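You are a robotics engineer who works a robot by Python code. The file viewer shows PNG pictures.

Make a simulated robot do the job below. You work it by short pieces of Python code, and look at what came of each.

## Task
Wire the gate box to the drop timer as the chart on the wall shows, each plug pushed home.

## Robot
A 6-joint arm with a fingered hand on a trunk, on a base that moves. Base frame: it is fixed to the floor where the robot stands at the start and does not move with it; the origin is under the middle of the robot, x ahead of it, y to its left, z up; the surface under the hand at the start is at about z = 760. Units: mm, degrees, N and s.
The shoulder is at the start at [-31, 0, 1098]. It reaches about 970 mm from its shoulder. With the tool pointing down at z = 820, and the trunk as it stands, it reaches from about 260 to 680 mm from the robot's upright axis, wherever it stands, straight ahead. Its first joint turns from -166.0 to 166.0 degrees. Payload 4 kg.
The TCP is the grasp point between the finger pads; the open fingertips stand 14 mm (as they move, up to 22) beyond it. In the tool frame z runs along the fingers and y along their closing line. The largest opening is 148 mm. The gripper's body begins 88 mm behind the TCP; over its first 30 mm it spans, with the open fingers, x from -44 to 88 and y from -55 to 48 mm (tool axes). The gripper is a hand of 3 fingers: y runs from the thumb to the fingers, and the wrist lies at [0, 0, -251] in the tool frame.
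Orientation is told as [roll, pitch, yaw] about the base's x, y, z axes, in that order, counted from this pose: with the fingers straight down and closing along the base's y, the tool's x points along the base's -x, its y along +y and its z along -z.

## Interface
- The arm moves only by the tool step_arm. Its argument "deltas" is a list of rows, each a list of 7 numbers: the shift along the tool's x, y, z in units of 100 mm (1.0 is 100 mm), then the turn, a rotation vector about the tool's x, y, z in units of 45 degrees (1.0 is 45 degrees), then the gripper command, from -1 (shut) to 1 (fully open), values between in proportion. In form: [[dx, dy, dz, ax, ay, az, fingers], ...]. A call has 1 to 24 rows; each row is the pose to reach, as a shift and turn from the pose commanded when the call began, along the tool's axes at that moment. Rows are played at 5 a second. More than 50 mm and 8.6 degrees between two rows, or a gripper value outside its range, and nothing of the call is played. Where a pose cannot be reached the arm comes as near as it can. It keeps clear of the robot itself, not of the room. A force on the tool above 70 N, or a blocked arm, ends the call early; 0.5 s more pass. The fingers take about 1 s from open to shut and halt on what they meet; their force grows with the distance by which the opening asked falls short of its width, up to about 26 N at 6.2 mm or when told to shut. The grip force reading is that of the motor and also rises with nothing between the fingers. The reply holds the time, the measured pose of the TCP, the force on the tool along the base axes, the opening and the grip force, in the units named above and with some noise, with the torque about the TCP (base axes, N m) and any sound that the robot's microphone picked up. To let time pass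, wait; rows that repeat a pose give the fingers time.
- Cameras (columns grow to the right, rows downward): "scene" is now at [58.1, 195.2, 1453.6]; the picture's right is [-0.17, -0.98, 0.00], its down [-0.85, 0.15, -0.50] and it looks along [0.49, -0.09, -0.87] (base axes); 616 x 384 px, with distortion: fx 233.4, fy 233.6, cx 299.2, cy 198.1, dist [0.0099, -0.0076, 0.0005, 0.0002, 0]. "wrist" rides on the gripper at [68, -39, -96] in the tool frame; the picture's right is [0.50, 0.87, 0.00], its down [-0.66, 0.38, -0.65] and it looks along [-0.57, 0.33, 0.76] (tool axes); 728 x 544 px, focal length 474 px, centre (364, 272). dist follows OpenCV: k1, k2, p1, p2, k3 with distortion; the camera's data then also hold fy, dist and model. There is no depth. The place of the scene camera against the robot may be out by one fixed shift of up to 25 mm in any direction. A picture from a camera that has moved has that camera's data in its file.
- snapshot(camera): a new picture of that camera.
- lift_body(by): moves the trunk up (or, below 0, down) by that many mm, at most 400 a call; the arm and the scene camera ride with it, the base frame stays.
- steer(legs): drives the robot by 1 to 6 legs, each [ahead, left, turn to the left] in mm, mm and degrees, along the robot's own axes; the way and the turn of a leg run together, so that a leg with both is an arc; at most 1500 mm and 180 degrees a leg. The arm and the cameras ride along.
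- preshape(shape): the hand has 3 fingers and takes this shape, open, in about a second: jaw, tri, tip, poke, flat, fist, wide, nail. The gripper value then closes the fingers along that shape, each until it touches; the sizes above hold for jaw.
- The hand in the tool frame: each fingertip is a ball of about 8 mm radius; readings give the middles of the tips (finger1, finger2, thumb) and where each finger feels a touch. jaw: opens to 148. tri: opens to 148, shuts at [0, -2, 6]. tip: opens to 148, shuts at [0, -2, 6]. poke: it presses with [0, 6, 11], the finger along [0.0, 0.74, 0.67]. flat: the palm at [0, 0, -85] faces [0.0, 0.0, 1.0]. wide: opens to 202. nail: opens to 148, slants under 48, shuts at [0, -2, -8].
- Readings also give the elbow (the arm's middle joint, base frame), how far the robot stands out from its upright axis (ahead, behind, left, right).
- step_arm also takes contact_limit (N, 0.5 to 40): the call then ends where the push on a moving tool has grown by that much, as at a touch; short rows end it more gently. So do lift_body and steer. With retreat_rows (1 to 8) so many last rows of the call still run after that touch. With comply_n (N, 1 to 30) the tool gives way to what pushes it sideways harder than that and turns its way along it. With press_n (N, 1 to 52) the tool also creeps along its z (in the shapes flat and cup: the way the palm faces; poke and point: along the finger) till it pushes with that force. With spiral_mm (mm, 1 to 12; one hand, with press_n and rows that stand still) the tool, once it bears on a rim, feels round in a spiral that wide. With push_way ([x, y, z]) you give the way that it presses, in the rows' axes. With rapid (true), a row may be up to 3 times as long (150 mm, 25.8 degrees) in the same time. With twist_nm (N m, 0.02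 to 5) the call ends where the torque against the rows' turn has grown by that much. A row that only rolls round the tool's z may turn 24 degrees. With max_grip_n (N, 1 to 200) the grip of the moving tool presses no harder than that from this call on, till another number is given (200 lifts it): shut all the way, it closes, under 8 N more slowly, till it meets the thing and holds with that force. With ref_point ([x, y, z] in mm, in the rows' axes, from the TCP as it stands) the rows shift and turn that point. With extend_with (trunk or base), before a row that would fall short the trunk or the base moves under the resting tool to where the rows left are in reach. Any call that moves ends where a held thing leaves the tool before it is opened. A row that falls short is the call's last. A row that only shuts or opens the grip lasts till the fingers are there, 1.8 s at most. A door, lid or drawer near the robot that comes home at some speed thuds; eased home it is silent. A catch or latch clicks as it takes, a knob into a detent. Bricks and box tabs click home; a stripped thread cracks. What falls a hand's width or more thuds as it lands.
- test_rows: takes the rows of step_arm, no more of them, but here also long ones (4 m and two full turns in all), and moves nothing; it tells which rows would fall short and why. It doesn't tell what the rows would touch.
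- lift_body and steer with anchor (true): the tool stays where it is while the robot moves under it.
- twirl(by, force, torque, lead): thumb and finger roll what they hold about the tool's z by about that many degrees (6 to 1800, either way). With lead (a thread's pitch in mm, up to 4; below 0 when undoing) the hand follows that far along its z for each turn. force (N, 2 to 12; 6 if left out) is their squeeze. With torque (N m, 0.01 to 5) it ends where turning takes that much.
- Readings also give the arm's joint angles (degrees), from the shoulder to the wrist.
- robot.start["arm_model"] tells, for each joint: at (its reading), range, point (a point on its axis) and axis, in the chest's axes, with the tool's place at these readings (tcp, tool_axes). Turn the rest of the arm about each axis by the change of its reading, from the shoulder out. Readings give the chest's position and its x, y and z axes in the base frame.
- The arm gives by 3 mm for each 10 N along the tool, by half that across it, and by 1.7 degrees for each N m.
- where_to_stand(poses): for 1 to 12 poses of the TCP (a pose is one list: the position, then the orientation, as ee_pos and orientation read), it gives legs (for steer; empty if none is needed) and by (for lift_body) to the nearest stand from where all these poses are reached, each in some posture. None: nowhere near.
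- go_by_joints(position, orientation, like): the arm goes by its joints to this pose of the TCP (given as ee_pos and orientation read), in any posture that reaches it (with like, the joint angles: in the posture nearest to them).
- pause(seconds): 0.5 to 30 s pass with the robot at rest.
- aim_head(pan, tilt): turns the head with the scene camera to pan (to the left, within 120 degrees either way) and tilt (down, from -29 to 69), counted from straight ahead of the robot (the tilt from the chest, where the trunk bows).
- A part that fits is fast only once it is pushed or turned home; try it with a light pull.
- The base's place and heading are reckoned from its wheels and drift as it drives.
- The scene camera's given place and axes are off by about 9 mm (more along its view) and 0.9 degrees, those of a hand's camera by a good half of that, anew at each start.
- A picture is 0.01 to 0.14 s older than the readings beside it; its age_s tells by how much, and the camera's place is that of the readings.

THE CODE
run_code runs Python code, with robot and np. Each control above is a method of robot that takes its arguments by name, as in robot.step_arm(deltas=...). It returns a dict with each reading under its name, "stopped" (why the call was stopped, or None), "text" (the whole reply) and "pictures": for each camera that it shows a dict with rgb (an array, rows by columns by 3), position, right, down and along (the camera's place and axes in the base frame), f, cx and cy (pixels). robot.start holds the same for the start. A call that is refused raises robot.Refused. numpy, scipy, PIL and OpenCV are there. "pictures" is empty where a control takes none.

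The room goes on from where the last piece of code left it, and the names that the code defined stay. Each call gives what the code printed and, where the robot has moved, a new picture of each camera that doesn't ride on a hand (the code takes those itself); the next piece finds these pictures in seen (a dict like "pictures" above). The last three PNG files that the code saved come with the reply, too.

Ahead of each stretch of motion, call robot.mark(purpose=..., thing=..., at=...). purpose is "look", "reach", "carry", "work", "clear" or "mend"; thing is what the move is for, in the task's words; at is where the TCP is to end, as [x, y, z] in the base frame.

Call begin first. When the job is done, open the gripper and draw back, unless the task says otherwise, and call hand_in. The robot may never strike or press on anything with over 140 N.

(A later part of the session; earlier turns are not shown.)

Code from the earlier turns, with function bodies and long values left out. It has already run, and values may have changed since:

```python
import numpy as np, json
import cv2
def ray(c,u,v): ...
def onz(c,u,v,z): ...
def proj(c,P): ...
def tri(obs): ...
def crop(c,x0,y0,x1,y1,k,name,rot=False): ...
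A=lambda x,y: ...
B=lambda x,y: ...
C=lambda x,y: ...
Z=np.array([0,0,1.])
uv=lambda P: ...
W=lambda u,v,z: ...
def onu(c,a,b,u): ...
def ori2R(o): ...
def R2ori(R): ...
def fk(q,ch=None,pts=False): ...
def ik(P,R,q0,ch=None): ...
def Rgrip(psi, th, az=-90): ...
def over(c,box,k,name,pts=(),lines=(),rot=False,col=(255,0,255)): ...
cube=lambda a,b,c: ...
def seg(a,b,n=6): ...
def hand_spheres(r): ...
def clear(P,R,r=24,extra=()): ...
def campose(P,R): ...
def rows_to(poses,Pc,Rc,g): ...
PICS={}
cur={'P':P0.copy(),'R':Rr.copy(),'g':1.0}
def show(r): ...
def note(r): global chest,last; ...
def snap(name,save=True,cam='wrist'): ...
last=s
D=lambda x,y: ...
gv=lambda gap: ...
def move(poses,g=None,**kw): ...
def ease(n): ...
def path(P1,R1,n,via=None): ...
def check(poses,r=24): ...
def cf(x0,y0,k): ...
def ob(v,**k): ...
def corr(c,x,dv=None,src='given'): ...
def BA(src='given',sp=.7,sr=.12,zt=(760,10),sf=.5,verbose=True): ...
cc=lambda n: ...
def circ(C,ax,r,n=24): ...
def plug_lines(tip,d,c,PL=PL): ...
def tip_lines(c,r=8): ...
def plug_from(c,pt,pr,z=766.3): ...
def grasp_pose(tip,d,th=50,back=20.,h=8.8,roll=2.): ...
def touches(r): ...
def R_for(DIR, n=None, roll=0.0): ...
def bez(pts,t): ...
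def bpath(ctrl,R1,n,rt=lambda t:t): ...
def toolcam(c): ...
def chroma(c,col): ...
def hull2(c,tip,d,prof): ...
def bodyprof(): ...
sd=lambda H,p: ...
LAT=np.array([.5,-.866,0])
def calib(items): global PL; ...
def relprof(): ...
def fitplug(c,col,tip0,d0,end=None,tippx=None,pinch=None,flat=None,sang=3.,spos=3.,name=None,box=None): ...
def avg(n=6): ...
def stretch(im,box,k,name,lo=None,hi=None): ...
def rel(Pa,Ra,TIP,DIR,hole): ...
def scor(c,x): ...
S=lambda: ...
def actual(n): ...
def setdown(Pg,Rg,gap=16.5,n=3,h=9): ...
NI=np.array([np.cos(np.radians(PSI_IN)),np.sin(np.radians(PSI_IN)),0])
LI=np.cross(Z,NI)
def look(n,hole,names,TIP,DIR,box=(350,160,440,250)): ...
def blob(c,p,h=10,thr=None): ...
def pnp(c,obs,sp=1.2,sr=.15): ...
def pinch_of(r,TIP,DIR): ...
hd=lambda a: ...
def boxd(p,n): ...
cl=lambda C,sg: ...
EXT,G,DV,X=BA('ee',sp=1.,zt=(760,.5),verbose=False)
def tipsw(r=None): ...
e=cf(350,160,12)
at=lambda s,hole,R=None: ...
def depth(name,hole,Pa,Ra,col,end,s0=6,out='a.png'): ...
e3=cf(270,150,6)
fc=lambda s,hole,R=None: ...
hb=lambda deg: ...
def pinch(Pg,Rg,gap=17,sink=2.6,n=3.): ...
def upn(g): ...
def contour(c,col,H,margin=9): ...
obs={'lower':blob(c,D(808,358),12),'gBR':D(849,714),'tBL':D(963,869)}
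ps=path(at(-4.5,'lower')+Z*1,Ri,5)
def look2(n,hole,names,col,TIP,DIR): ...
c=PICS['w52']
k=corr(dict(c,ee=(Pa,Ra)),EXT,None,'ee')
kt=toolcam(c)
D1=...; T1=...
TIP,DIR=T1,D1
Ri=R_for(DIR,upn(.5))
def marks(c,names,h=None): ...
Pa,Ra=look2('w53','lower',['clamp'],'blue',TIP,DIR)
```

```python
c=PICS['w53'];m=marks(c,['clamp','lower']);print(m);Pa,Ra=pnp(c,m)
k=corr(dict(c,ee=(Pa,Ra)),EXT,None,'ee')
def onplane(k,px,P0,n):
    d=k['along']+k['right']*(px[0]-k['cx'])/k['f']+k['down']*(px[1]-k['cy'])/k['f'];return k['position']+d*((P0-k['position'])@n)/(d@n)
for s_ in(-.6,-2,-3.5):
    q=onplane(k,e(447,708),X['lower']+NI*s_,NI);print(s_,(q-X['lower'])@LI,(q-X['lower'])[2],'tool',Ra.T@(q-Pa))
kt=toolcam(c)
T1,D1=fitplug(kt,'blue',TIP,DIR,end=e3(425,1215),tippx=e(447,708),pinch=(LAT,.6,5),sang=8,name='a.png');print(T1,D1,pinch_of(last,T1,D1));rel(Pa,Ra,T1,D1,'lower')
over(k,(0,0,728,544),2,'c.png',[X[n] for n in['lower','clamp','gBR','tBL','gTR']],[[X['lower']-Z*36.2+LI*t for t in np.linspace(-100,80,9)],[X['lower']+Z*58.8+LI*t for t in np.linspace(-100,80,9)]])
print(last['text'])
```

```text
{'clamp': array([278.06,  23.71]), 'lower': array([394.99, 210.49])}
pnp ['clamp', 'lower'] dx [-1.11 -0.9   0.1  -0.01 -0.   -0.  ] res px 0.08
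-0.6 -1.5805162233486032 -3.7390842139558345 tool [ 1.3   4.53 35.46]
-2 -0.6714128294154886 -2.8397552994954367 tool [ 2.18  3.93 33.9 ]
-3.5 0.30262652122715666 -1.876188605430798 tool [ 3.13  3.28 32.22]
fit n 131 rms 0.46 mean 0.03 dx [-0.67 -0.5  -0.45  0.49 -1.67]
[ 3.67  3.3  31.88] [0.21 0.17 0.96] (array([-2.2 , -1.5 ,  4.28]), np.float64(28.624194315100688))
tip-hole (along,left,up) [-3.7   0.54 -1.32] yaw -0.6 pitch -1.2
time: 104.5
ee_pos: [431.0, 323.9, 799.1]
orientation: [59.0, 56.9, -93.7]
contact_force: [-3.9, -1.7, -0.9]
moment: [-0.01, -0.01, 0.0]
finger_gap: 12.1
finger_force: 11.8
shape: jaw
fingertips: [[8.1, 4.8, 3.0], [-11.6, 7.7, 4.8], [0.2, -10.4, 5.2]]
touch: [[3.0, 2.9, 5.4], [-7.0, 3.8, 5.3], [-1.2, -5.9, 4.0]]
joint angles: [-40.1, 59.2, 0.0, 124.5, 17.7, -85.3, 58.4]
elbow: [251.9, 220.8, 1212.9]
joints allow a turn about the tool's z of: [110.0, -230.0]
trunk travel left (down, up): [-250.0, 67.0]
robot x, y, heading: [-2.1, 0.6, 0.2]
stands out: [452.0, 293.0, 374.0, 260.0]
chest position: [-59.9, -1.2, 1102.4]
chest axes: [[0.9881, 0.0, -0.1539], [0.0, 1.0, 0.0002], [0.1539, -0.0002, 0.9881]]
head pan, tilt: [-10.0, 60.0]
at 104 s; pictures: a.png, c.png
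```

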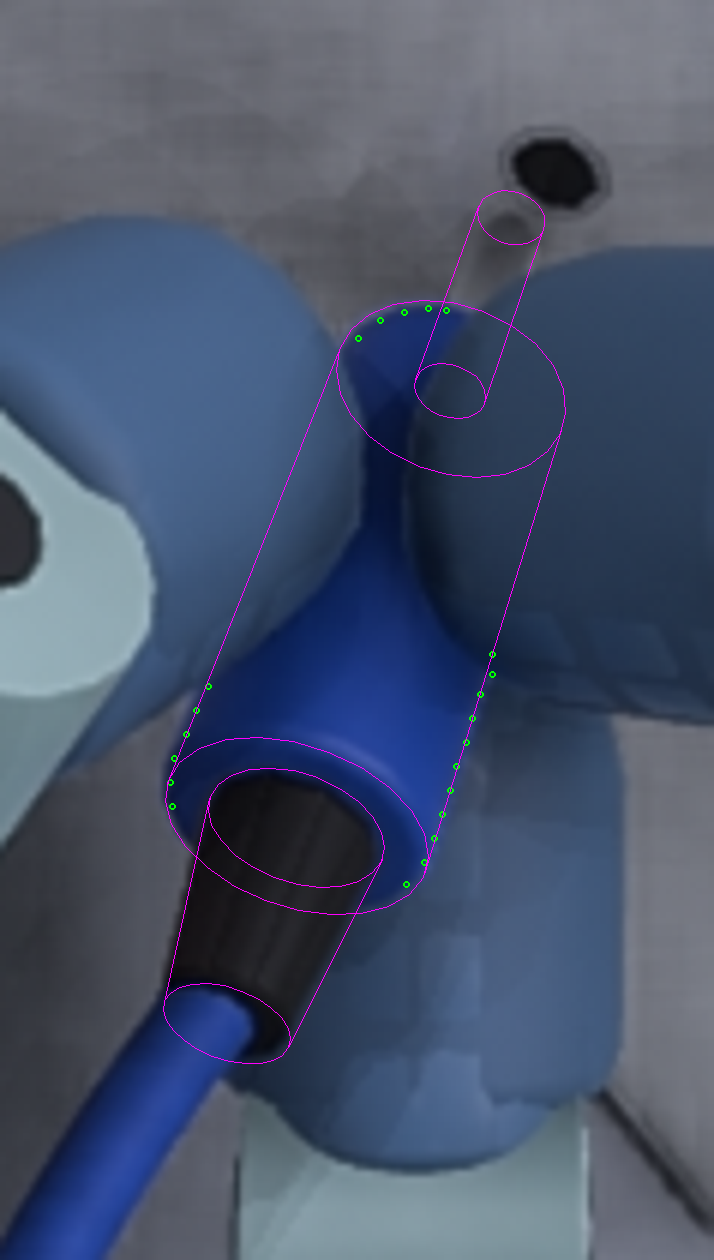

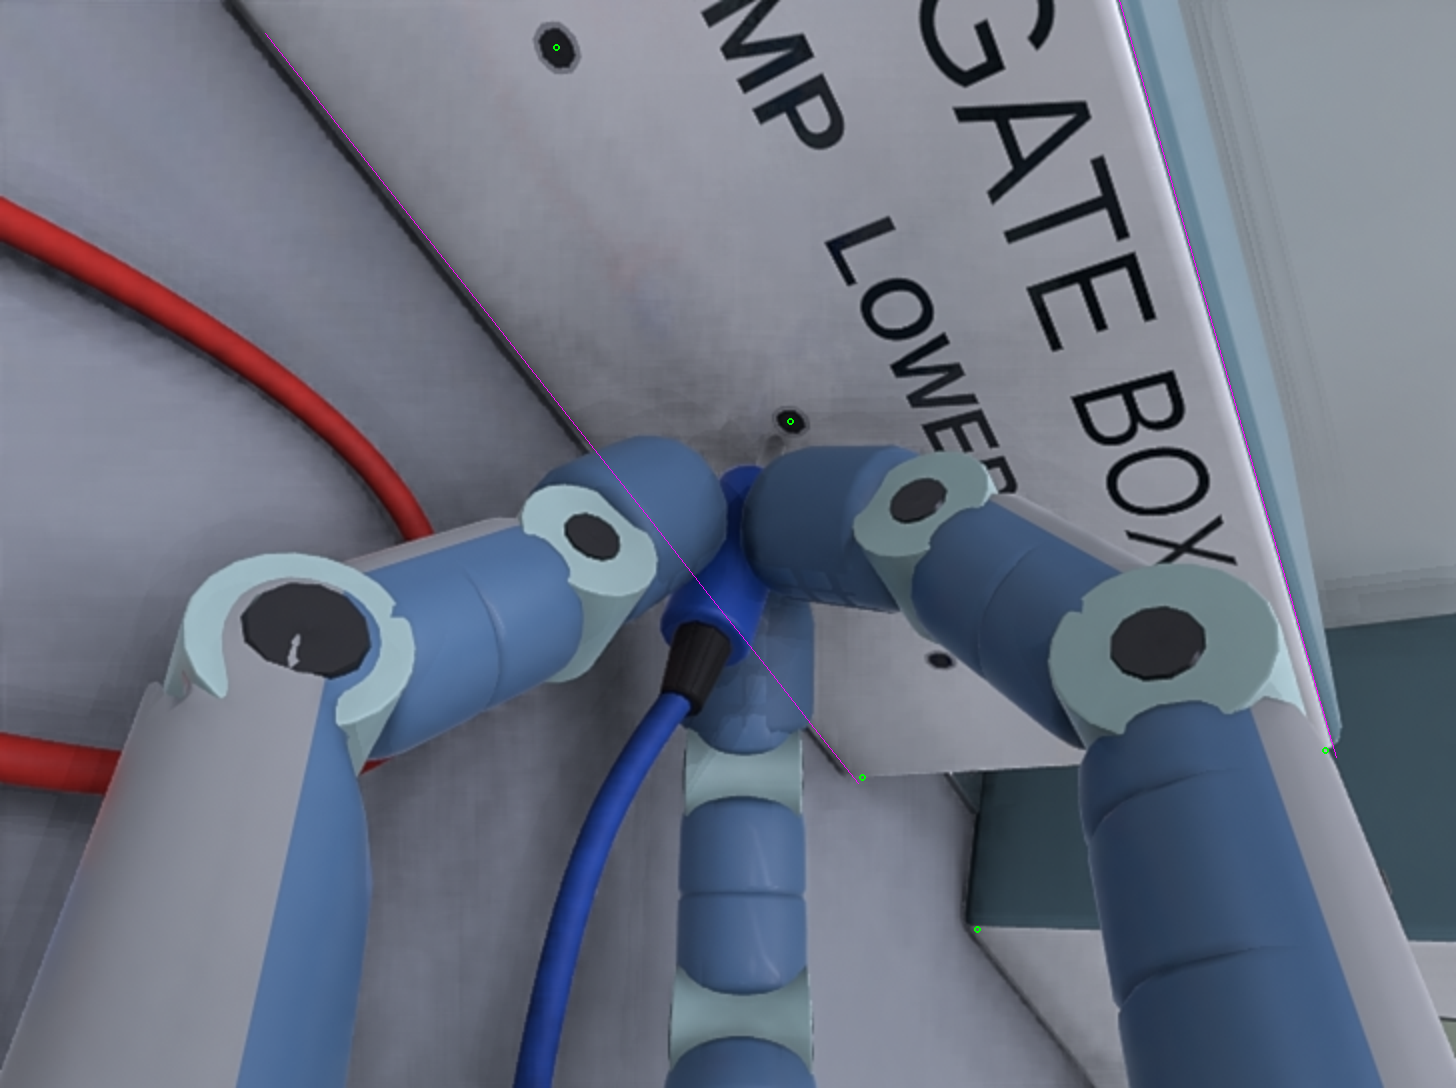

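```python
TIP,DIR=T1,D1
cur.update(P=Pa,R=Ra)
robot.mark(purpose='mend',thing='line the blue plug up with LOWER',at=(Pa+Z*1.7).round(1).tolist())
r=move([(Pa-NI*3.2+Z*.6,Ra),(Pa-NI*3.4+Z*1.9-LI*.2,Ra)]);tipsw();print('F along',np.array(r['contact_force'])@NI)
Pa,Ra=look2('w54','lower',['clamp','lower'],'blue',TIP,DIR)
```

```text
t 105.3 stop None | uvz [516.94 146.79 802.  ] ori [59.2, 56.9, -93.6] F [-1.11 -0.11 -0.4 ] M [0.01 0.01 0.08] gap 11.2 ff 8.0
   tips [[8.1, 5.0, 4.3], [-11.6, 7.7, 4.8], [-0.3, -11.7, 4.1]] q [-40.2, 58.9, 0.0, 125.0, 17.8, -85.6, 58.5] chest [-59.6, -1.0, 1102.5]
   >> touch: [[3.2, 2.6, 5.3], [-6.7, 3.8, 5.1], [-1.4, -5.2, 4.6]]
   >> joints allow a turn about the tool's z of: [110.0, -230.0]
th 73.8 tips [array([523.7, 146.6, 809.9]), array([520.2, 134.5, 794.6]), array([518.9, 156.9, 795.1])] r [ 9.52 13.92 11.7 ]
  touch f1 [-0.6 -0.3 -5.5]
  touch f2 [0.8 5.8 2.2]
  touch th [ 1.3 -6.2  2. ]
F along -1.1126693612984075
pnp ['clamp', 'lower'] dx [-1.01  0.31 -0.65 -0.08 -0.02  0.05] res px 0.16
tip-hole (along,left,up) [-4.68  0.49  0.89] yaw -0.6 pitch -1.1
at 105 s; pictures: scene, a.png, c.png
```

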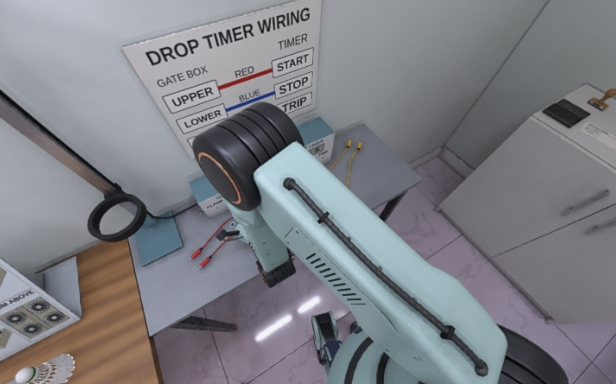

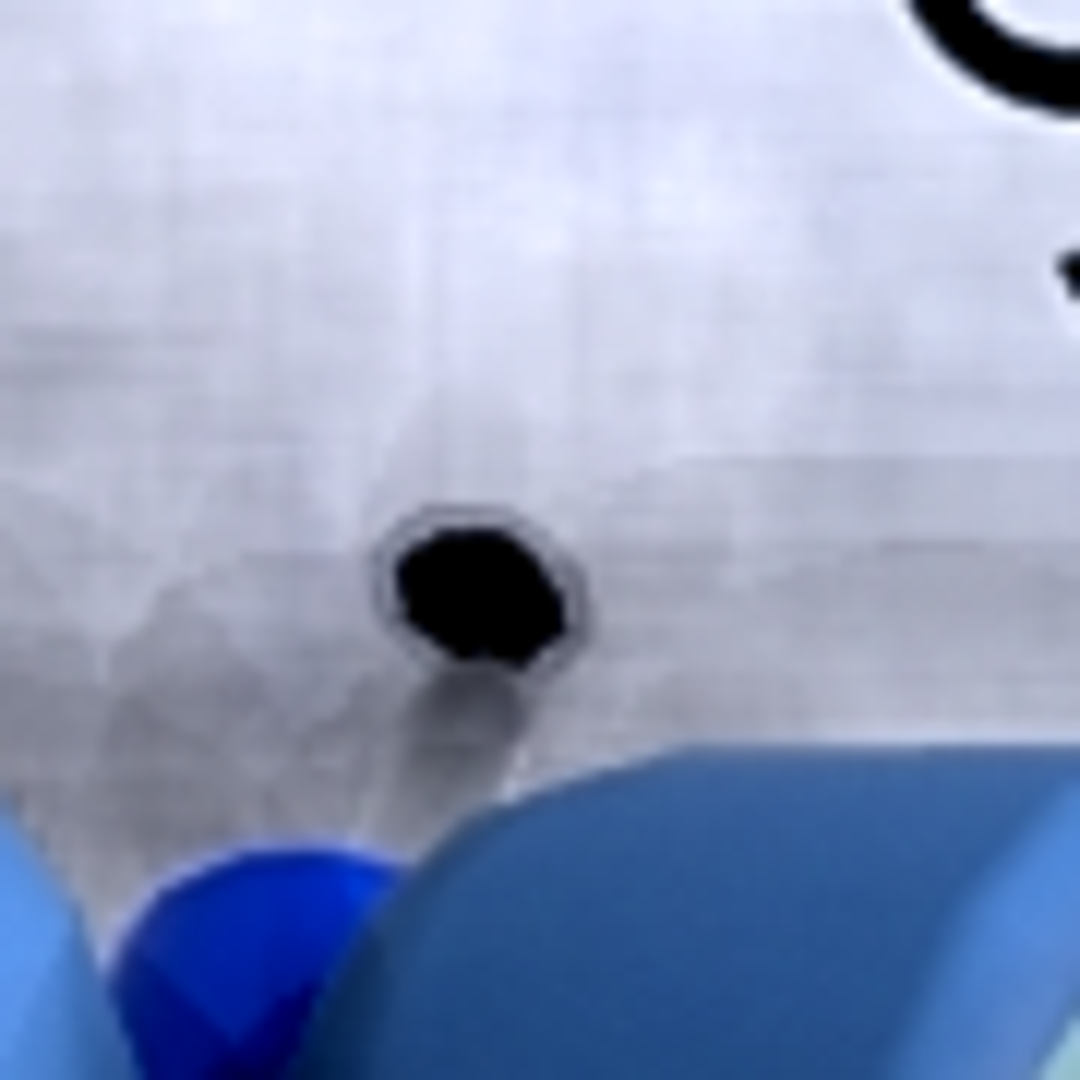

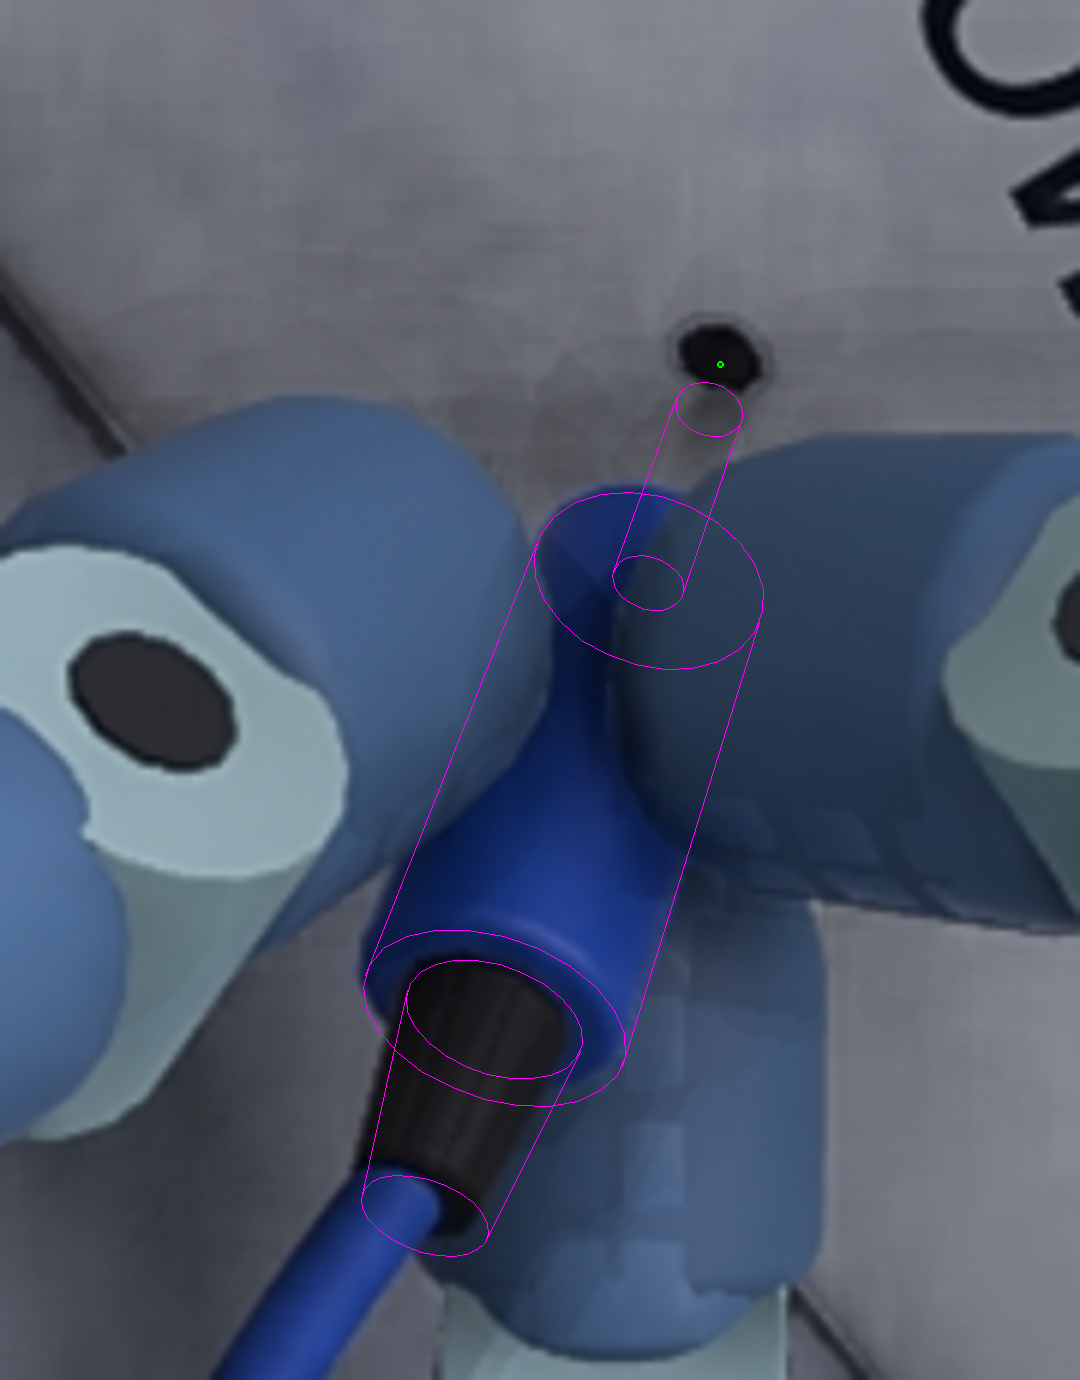

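```python
cur.update(P=Pa,R=Ra)
robot.mark(purpose='work',thing='push the blue plug into LOWER',at=(Pa+NI*8).round(1).tolist())
r=move([(Pa+NI*s_-Z*.5-LI*.2,Ra) for s_ in(.5,1.8,3.2,4.6,6,7.5,9)],contact_limit=3,max_grip_n=15);tipsw();print('F along',np.array(r['contact_force'])@NI)
Pa,Ra=look2('w55','lower',['clamp'],'blue',TIP,DIR)
```

```text
t 106.6 stop stopped in row 4: the force on the tool changed by as much as was asked; the commanded pose now lies on the row's line, as far along as the tool got | uvz [517.1  147.48 802.9 ] ori [59.2, 56.9, -93.7] F [-0.92  0.67 -0.5 ] M [-0.01  0.   -0.01] gap 12.7 ff 10.3
   tips [[7.4, 4.3, 2.1], [-11.6, 7.7, 4.8], [0.6, -10.8, 5.1]] q [-39.9, 58.9, 0.0, 124.9, 17.5, -85.5, 58.5] chest [-59.7, -1.0, 1102.5]
   >> touch: [[2.6, 2.1, 5.0], [-7.7, 2.9, 4.4], [-1.4, -5.9, 3.4]]
   >> joints allow a turn about the tool's z of: [110.0, -230.0]
   >> stopped in row 4: the force on the tool changed by as much as was asked; the commanded pose now lies on the row's line, as far along as the tool got
th 73.8 tips [array([521.5, 147.5, 810.5]), array([520.3, 135.2, 795.5]), array([520.4, 157.3, 796.9])] r [ 8.56 13.92 10.82]
  touch f1 [ 1.3 -0.4 -5.9]
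  touch f2 [-0.3  6.1  1.1]
  touch th [-1.3 -5.3  1.1]
F along -0.9200161534364496
pnp ['clamp'] dx [-0.48 -1.68 -1.51 -0.03  0.01  0.  ] res px 0.05
tip-hole (along,left,up) [-4.73 -0.95  0.92] yaw -0.7 pitch -1.1
at 107 s; pictures: scene, a.png, c.png
```

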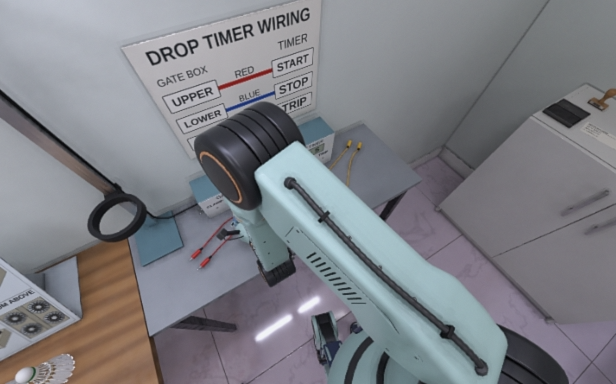

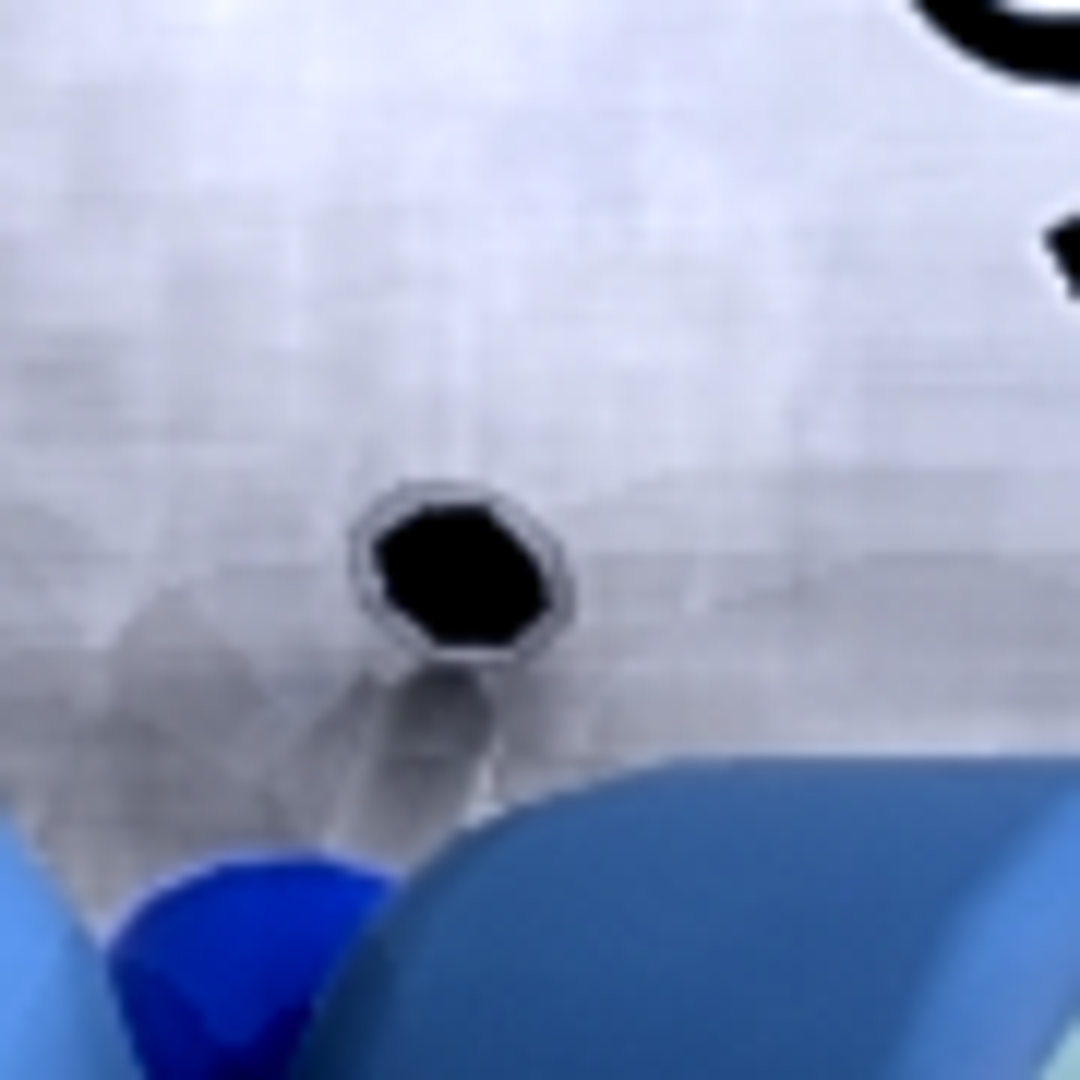

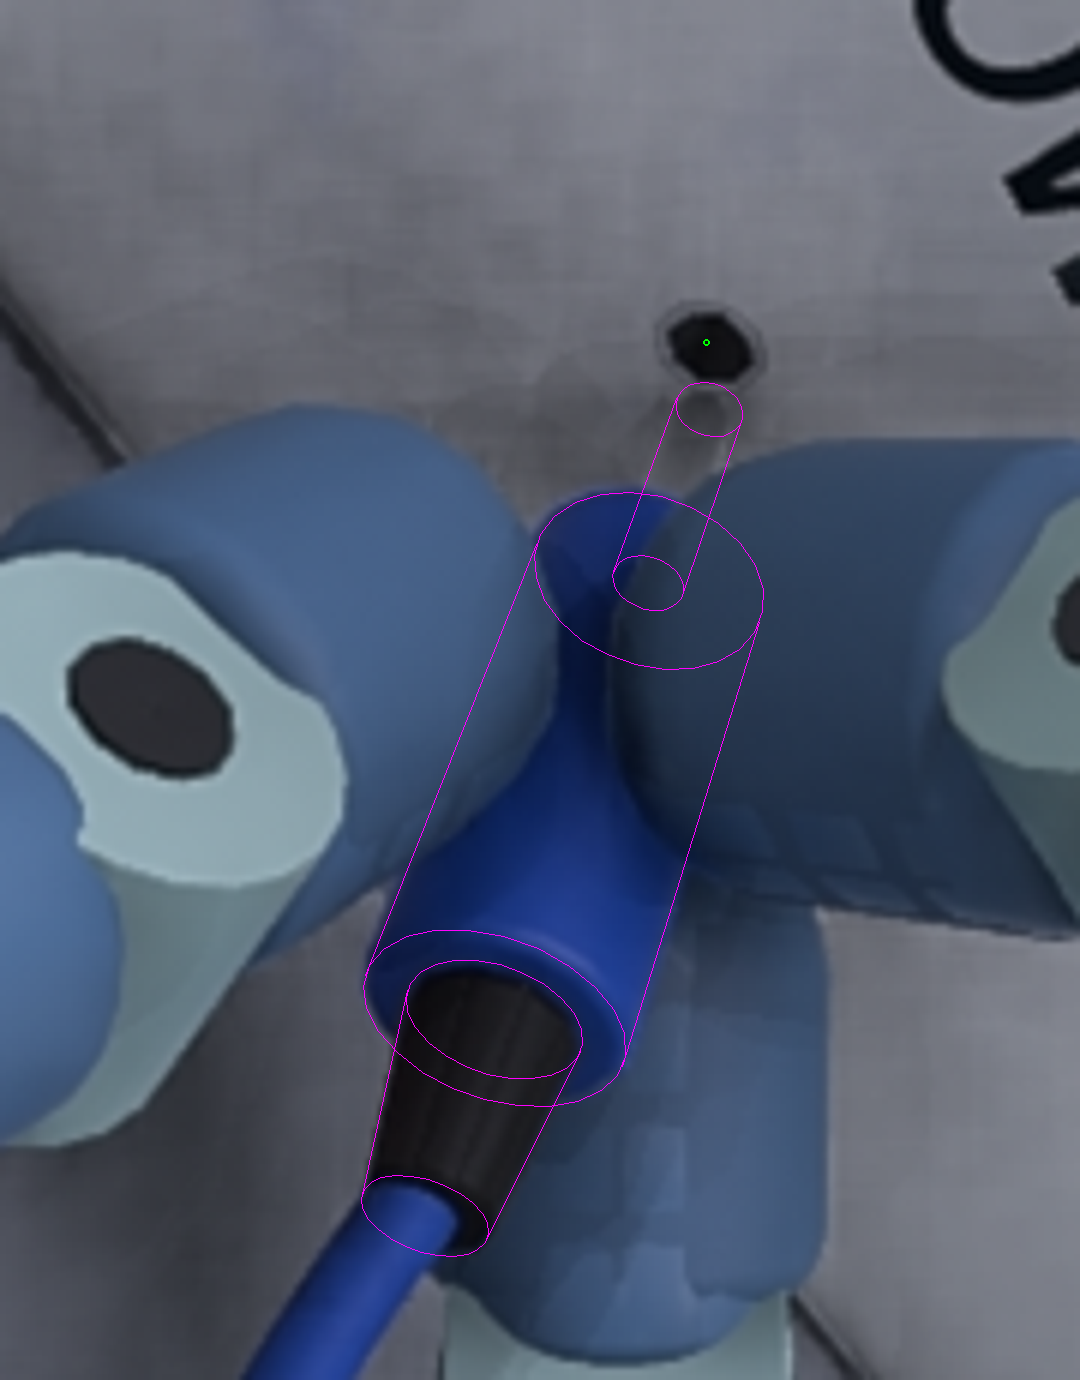

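```python
cur.update(P=Pa,R=Ra)
robot.mark(purpose='mend',thing='line the blue plug up with LOWER',at=(Pa+LI*1.8).round(1).tolist())
r=move([(Pa-NI*1.3+LI*.6,Ra),(Pa-NI*1.0+LI*1.9,Ra)]);tipsw();print('F along',np.array(r['contact_force'])@NI)
Pa,Ra=look2('w56','lower',['clamp'],'blue',TIP,DIR)
```

```text
t 107.3 stop None | uvz [518.02 150.45 801.8 ] ori [59.2, 56.9, -93.6] F [ 0.01 -0.54  0.5 ] M [-0.    0.02  0.02] gap 12.7 ff 10.0
   tips [[7.4, 4.3, 2.1], [-11.6, 7.7, 4.8], [0.6, -10.8, 5.1]] q [-40.4, 59.0, 0.0, 124.8, 17.9, -85.5, 58.5] chest [-59.6, -1.0, 1102.5]
   >> touch: [[2.0, 3.5, 5.4], [-7.3, 3.7, 4.5], [-0.5, -5.7, 3.7]]
   >> joints allow a turn about the tool's z of: [110.0, -230.0]
th 73.8 tips [array([522.4, 150.5, 809.4]), array([521.3, 138.2, 794.4]), array([521.3, 160.3, 795.8])] r [ 8.56 13.92 10.82]
  touch f1 [ 1.8 -1.9 -5.8]
  touch f2 [0.  5.6 1.8]
  touch th [-0.7 -5.   1.9]
F along 0.008002005912529558
pnp ['clamp'] dx [-0.43 -1.67 -1.38 -0.03  0.01  0.  ] res px 0.05
tip-hole (along,left,up) [-3.77  2.06 -0.05] yaw -0.6 pitch -1.1
at 107 s; pictures: scene, a.png, c.png
```

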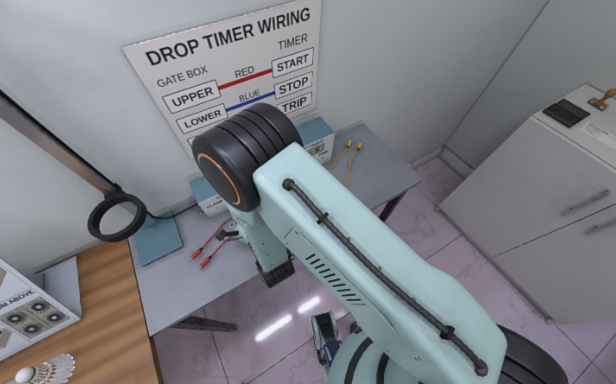

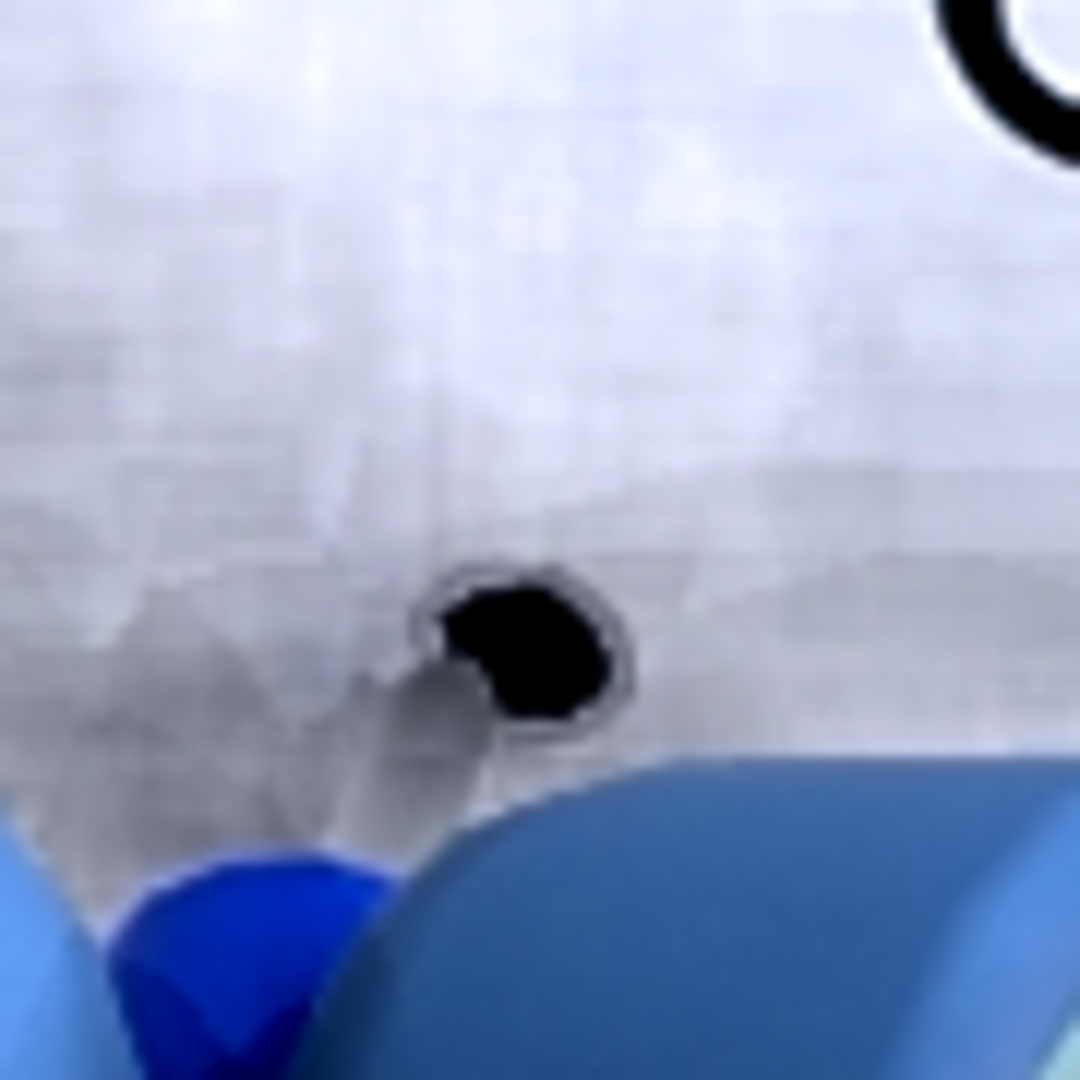

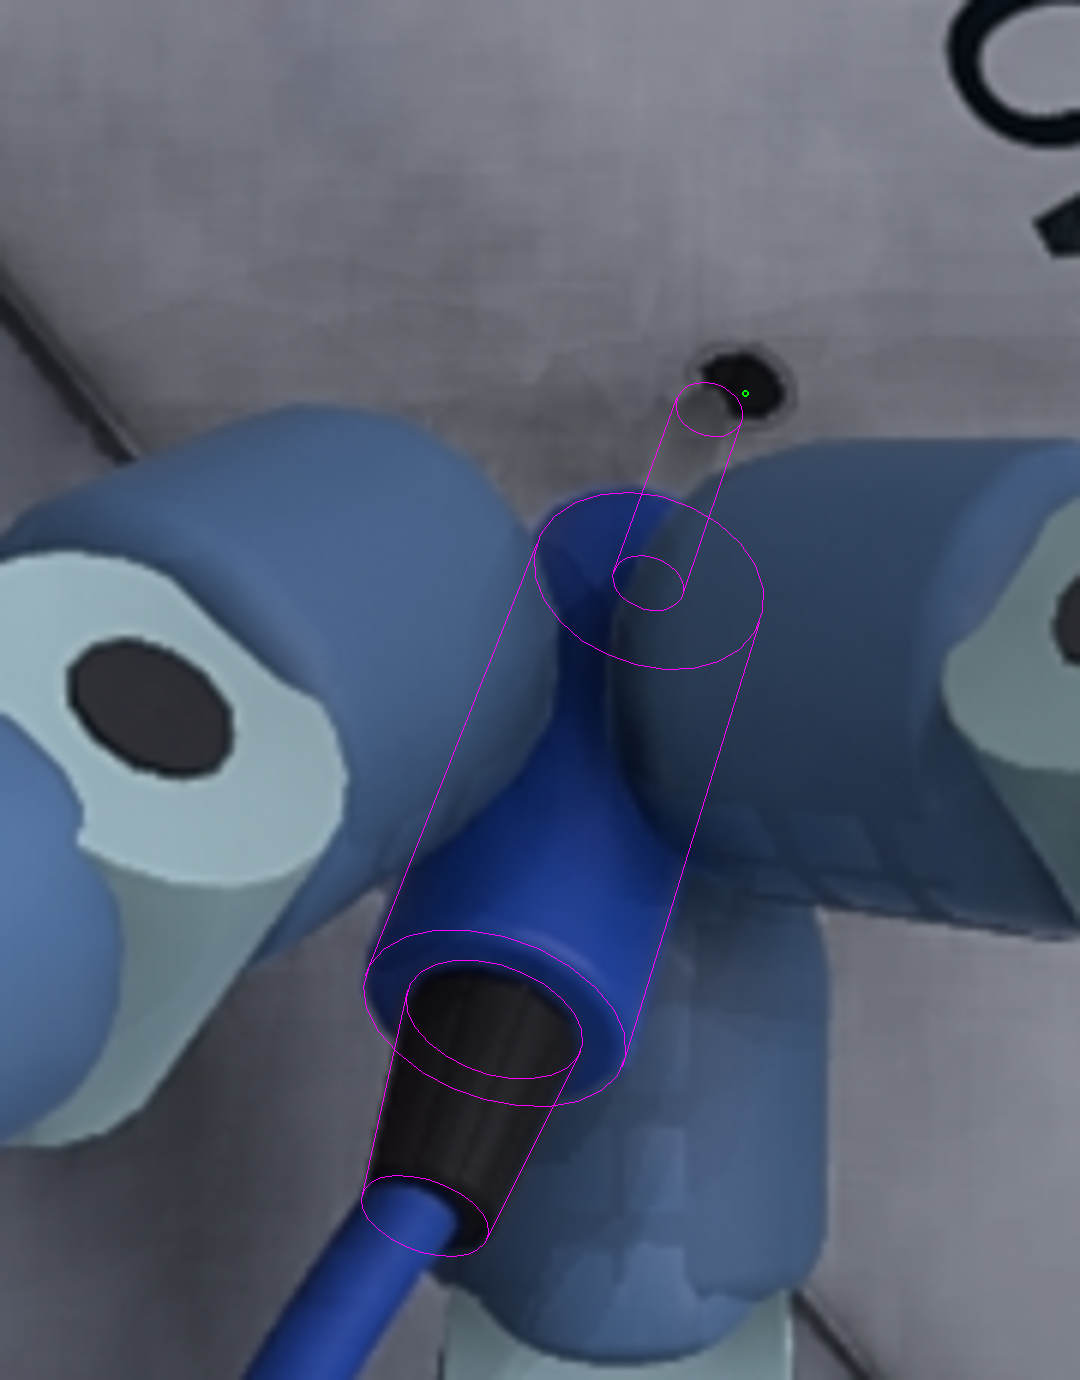

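```python
def holesize(name,hole,names):
    c=PICS[name];m=marks(c,names);P_,R_=pnp(c,m);k=corr(dict(c,ee=(P_,R_)),EXT,None,'ee')
    g=c['rgb'].astype(float).mean(2);p=blob(c,proj(k,X[hole]),12)
    up=cv2.resize(g,None,fx=6,fy=6,interpolation=cv2.INTER_CUBIC);x,y=int((p[0]+.5)*6),int((p[1]+.5)*6)
    w=up[max(y-90,0):y+90,x-90:x+90];lo=np.median(up[y-12:y+12,x-12:x+12]);bg=np.median(w)
    out=[]
    for fr in(.3,.4):
        n,lab=cv2.connectedComponents((w<lo+(bg-lo)*fr).astype(np.uint8));A=(lab==lab[min(y,90),90]).sum()/36
        q=np.array([proj(k,P) for P in circ(X[hole],NI,2.45)]);A0=cv2.contourArea(q.astype(np.float32));out.append(round(2.45*np.sqrt(A/A0),3))
    print(name,hole,'radius',out,'lo,bg',round(lo),round(bg))
holesize('w34','stop',['stop','dot','dash2','dash3','dash4'])
holesize('w43','start',['dot','dash2','dash3','dash4']);holesize('w49','start',['dot','dash2','dash3','dash4']);holesize('w38','start',['dot','dash2','dash3','dash4'])
for n in('w52','w53','w55'): holesize(n,'lower',['clamp','lower'])
for n in('w53','w55'): holesize(n,'clamp',['clamp','lower'])
c=PICS['w53'];P_,R_=pnp(c,marks(c,['clamp','lower']));k=corr(dict(c,ee=(P_,R_)),EXT,None,'ee');print(proj(k,X['upper']),blob(c,proj(k,X['upper']),10))
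```

```text
pnp ['stop', 'dot', 'dash2', 'dash3', 'dash4'] dx [-1.96 -1.55 -1.07  0.03  0.03 -0.01] res px 0.16
w34 stop radius [np.float64(2.149), np.float64(2.222)] lo,bg 16 116
pnp ['dot', 'dash2', 'dash3', 'dash4'] dx [-1.14 -1.03 -0.41  0.01 -0.01 -0.02] res px 0.11
w43 start radius [np.float64(2.18), np.float64(2.222)] lo,bg 29 111
pnp ['dot', 'dash2', 'dash3', 'dash4'] dx [-0.7  -0.15  0.12  0.04  0.   -0.03] res px 0.14
w49 start radius [np.float64(2.214), np.float64(2.279)] lo,bg 27 137
pnp ['dot', 'dash2', 'dash3', 'dash4'] dx [-0.93 -2.23 -1.43  0.05  0.   -0.02] res px 0.11
w38 start radius [np.float64(2.176), np.float64(2.213)] lo,bg 31 109
pnp ['clamp', 'lower'] dx [-1.23 -0.97 -0.36  0.02  0.01 -0.01] res px 0.12
w52 lower radius [np.float64(2.127), np.float64(2.182)] lo,bg 17 96
pnp ['clamp', 'lower'] dx [-1.11 -0.9   0.1  -0.01 -0.   -0.  ] res px 0.08
w53 lower radius [np.float64(2.153), np.float64(2.21)] lo,bg 19 100
pnp ['clamp', 'lower'] dx [ 1.1  -1.24 -2.21 -0.17 -0.04  0.1 ] res px 0.32
w55 lower radius [np.float64(2.118), np.float64(2.18)] lo,bg 15 97
pnp ['clamp', 'lower'] dx [-1.11 -0.9   0.1  -0.01 -0.   -0.  ] res px 0.08
w53 clamp radius [np.float64(2.191), np.float64(2.231)] lo,bg 30 126
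pnp ['clamp', 'lower'] dx [ 1.1  -1.24 -2.21 -0.17 -0.04  0.1 ] res px 0.32
w55 clamp radius [np.float64(2.176), np.float64(2.217)] lo,bg 29 123
pnp ['clamp', 'lower'] dx [-1.11 -0.9   0.1  -0.01 -0.   -0.  ] res px 0.08
[469.41 329.3 ] [469.75 329.85]
at 107 s; pictures: none, as the robot has not moved
```

```python
Pa,Ra=pnp(PICS['w56'],marks(PICS['w56'],['clamp']));cur.update(P=Pa,R=Ra);Pb=Pa.copy()
robot.mark(purpose='work',thing='find the LOWER hole and start the blue plug in it',at=(Pa+NI*7).round(1).tolist())
r=move([(Pa,Ra)]*2,press_n=5,spiral_mm=4,push_way=(Ra.T@NI).tolist(),max_grip_n=15);tipsw();print('F along',np.array(r['contact_force'])@NI,r['text'][-400:])
Pa,Ra=look2('w57','lower',['clamp'],'blue',TIP,DIR)
```

```text
pnp ['clamp'] dx [-0.43 -1.67 -1.38 -0.03  0.01  0.  ] res px 0.05
t 125.2 stop None | uvz [528.21 148.25 804.1 ] ori [60.2, 57.4, -92.7] F [-5.83  1.27 -0.9 ] M [-0.02 -0.    0.03] gap 12.0 ff 14.7
   tips [[7.1, 4.1, 2.8], [-10.9, 6.7, 5.8], [-0.1, -11.4, 5.3]] q [-39.7, 58.8, 0.0, 123.4, 17.2, -84.7, 58.1] chest [-60.5, -0.3, 1102.1]
   >> mean force: [-3.2, -1.38, 0.89]
   >> touch: [[2.2, 2.0, 4.1], [-7.2, 3.0, 3.9], [-1.5, -6.8, 5.2]]
   >> joints allow a turn about the tool's z of: [110.0, -230.0]
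   >> the tool went since the first touch: [5.9, 0.8, 3.0]
th 74.5 tips [array([533.1, 148.3, 811.2]), array([532.5, 137.3, 796.5]), array([531.5, 158.3, 797.3])] r [ 8.2  12.79 11.4 ]
  touch f1 [-0.1 -0.5 -5.5]
  touch f2 [-1.6  5.   1.9]
  touch th [ 0.3 -4.7  1. ]
F along -5.831765354974502 7.3, 1215.8]
joints allow a turn about the tool's z of: [110.0, -230.0]
the tool went since the first touch: [5.9, 0.8, 3.0]
trunk travel left (down, up): [-250.0, 67.0]
robot x, y, heading: [-2.1, 0.6, 0.2]
stands out: [460.0, 293.0, 377.0, 260.0]
chest position: [-60.5, -0.3, 1102.1]
chest axes: [[0.9881, 0.0, -0.1537], [0.0, 1.0, 0.0001], [0.1537, -0.0001, 0.9881]]
head pan, tilt: [-10.0, 60.0]
pnp ['clamp'] dx [-0.22 -0.76 -0.6  -0.01  0.    0.  ] res px 0.02
tip-hole (along,left,up) [7.   0.7  3.43] yaw -0.6 pitch -0.4
at 125 s; pictures: scene, a.png, c.png
```

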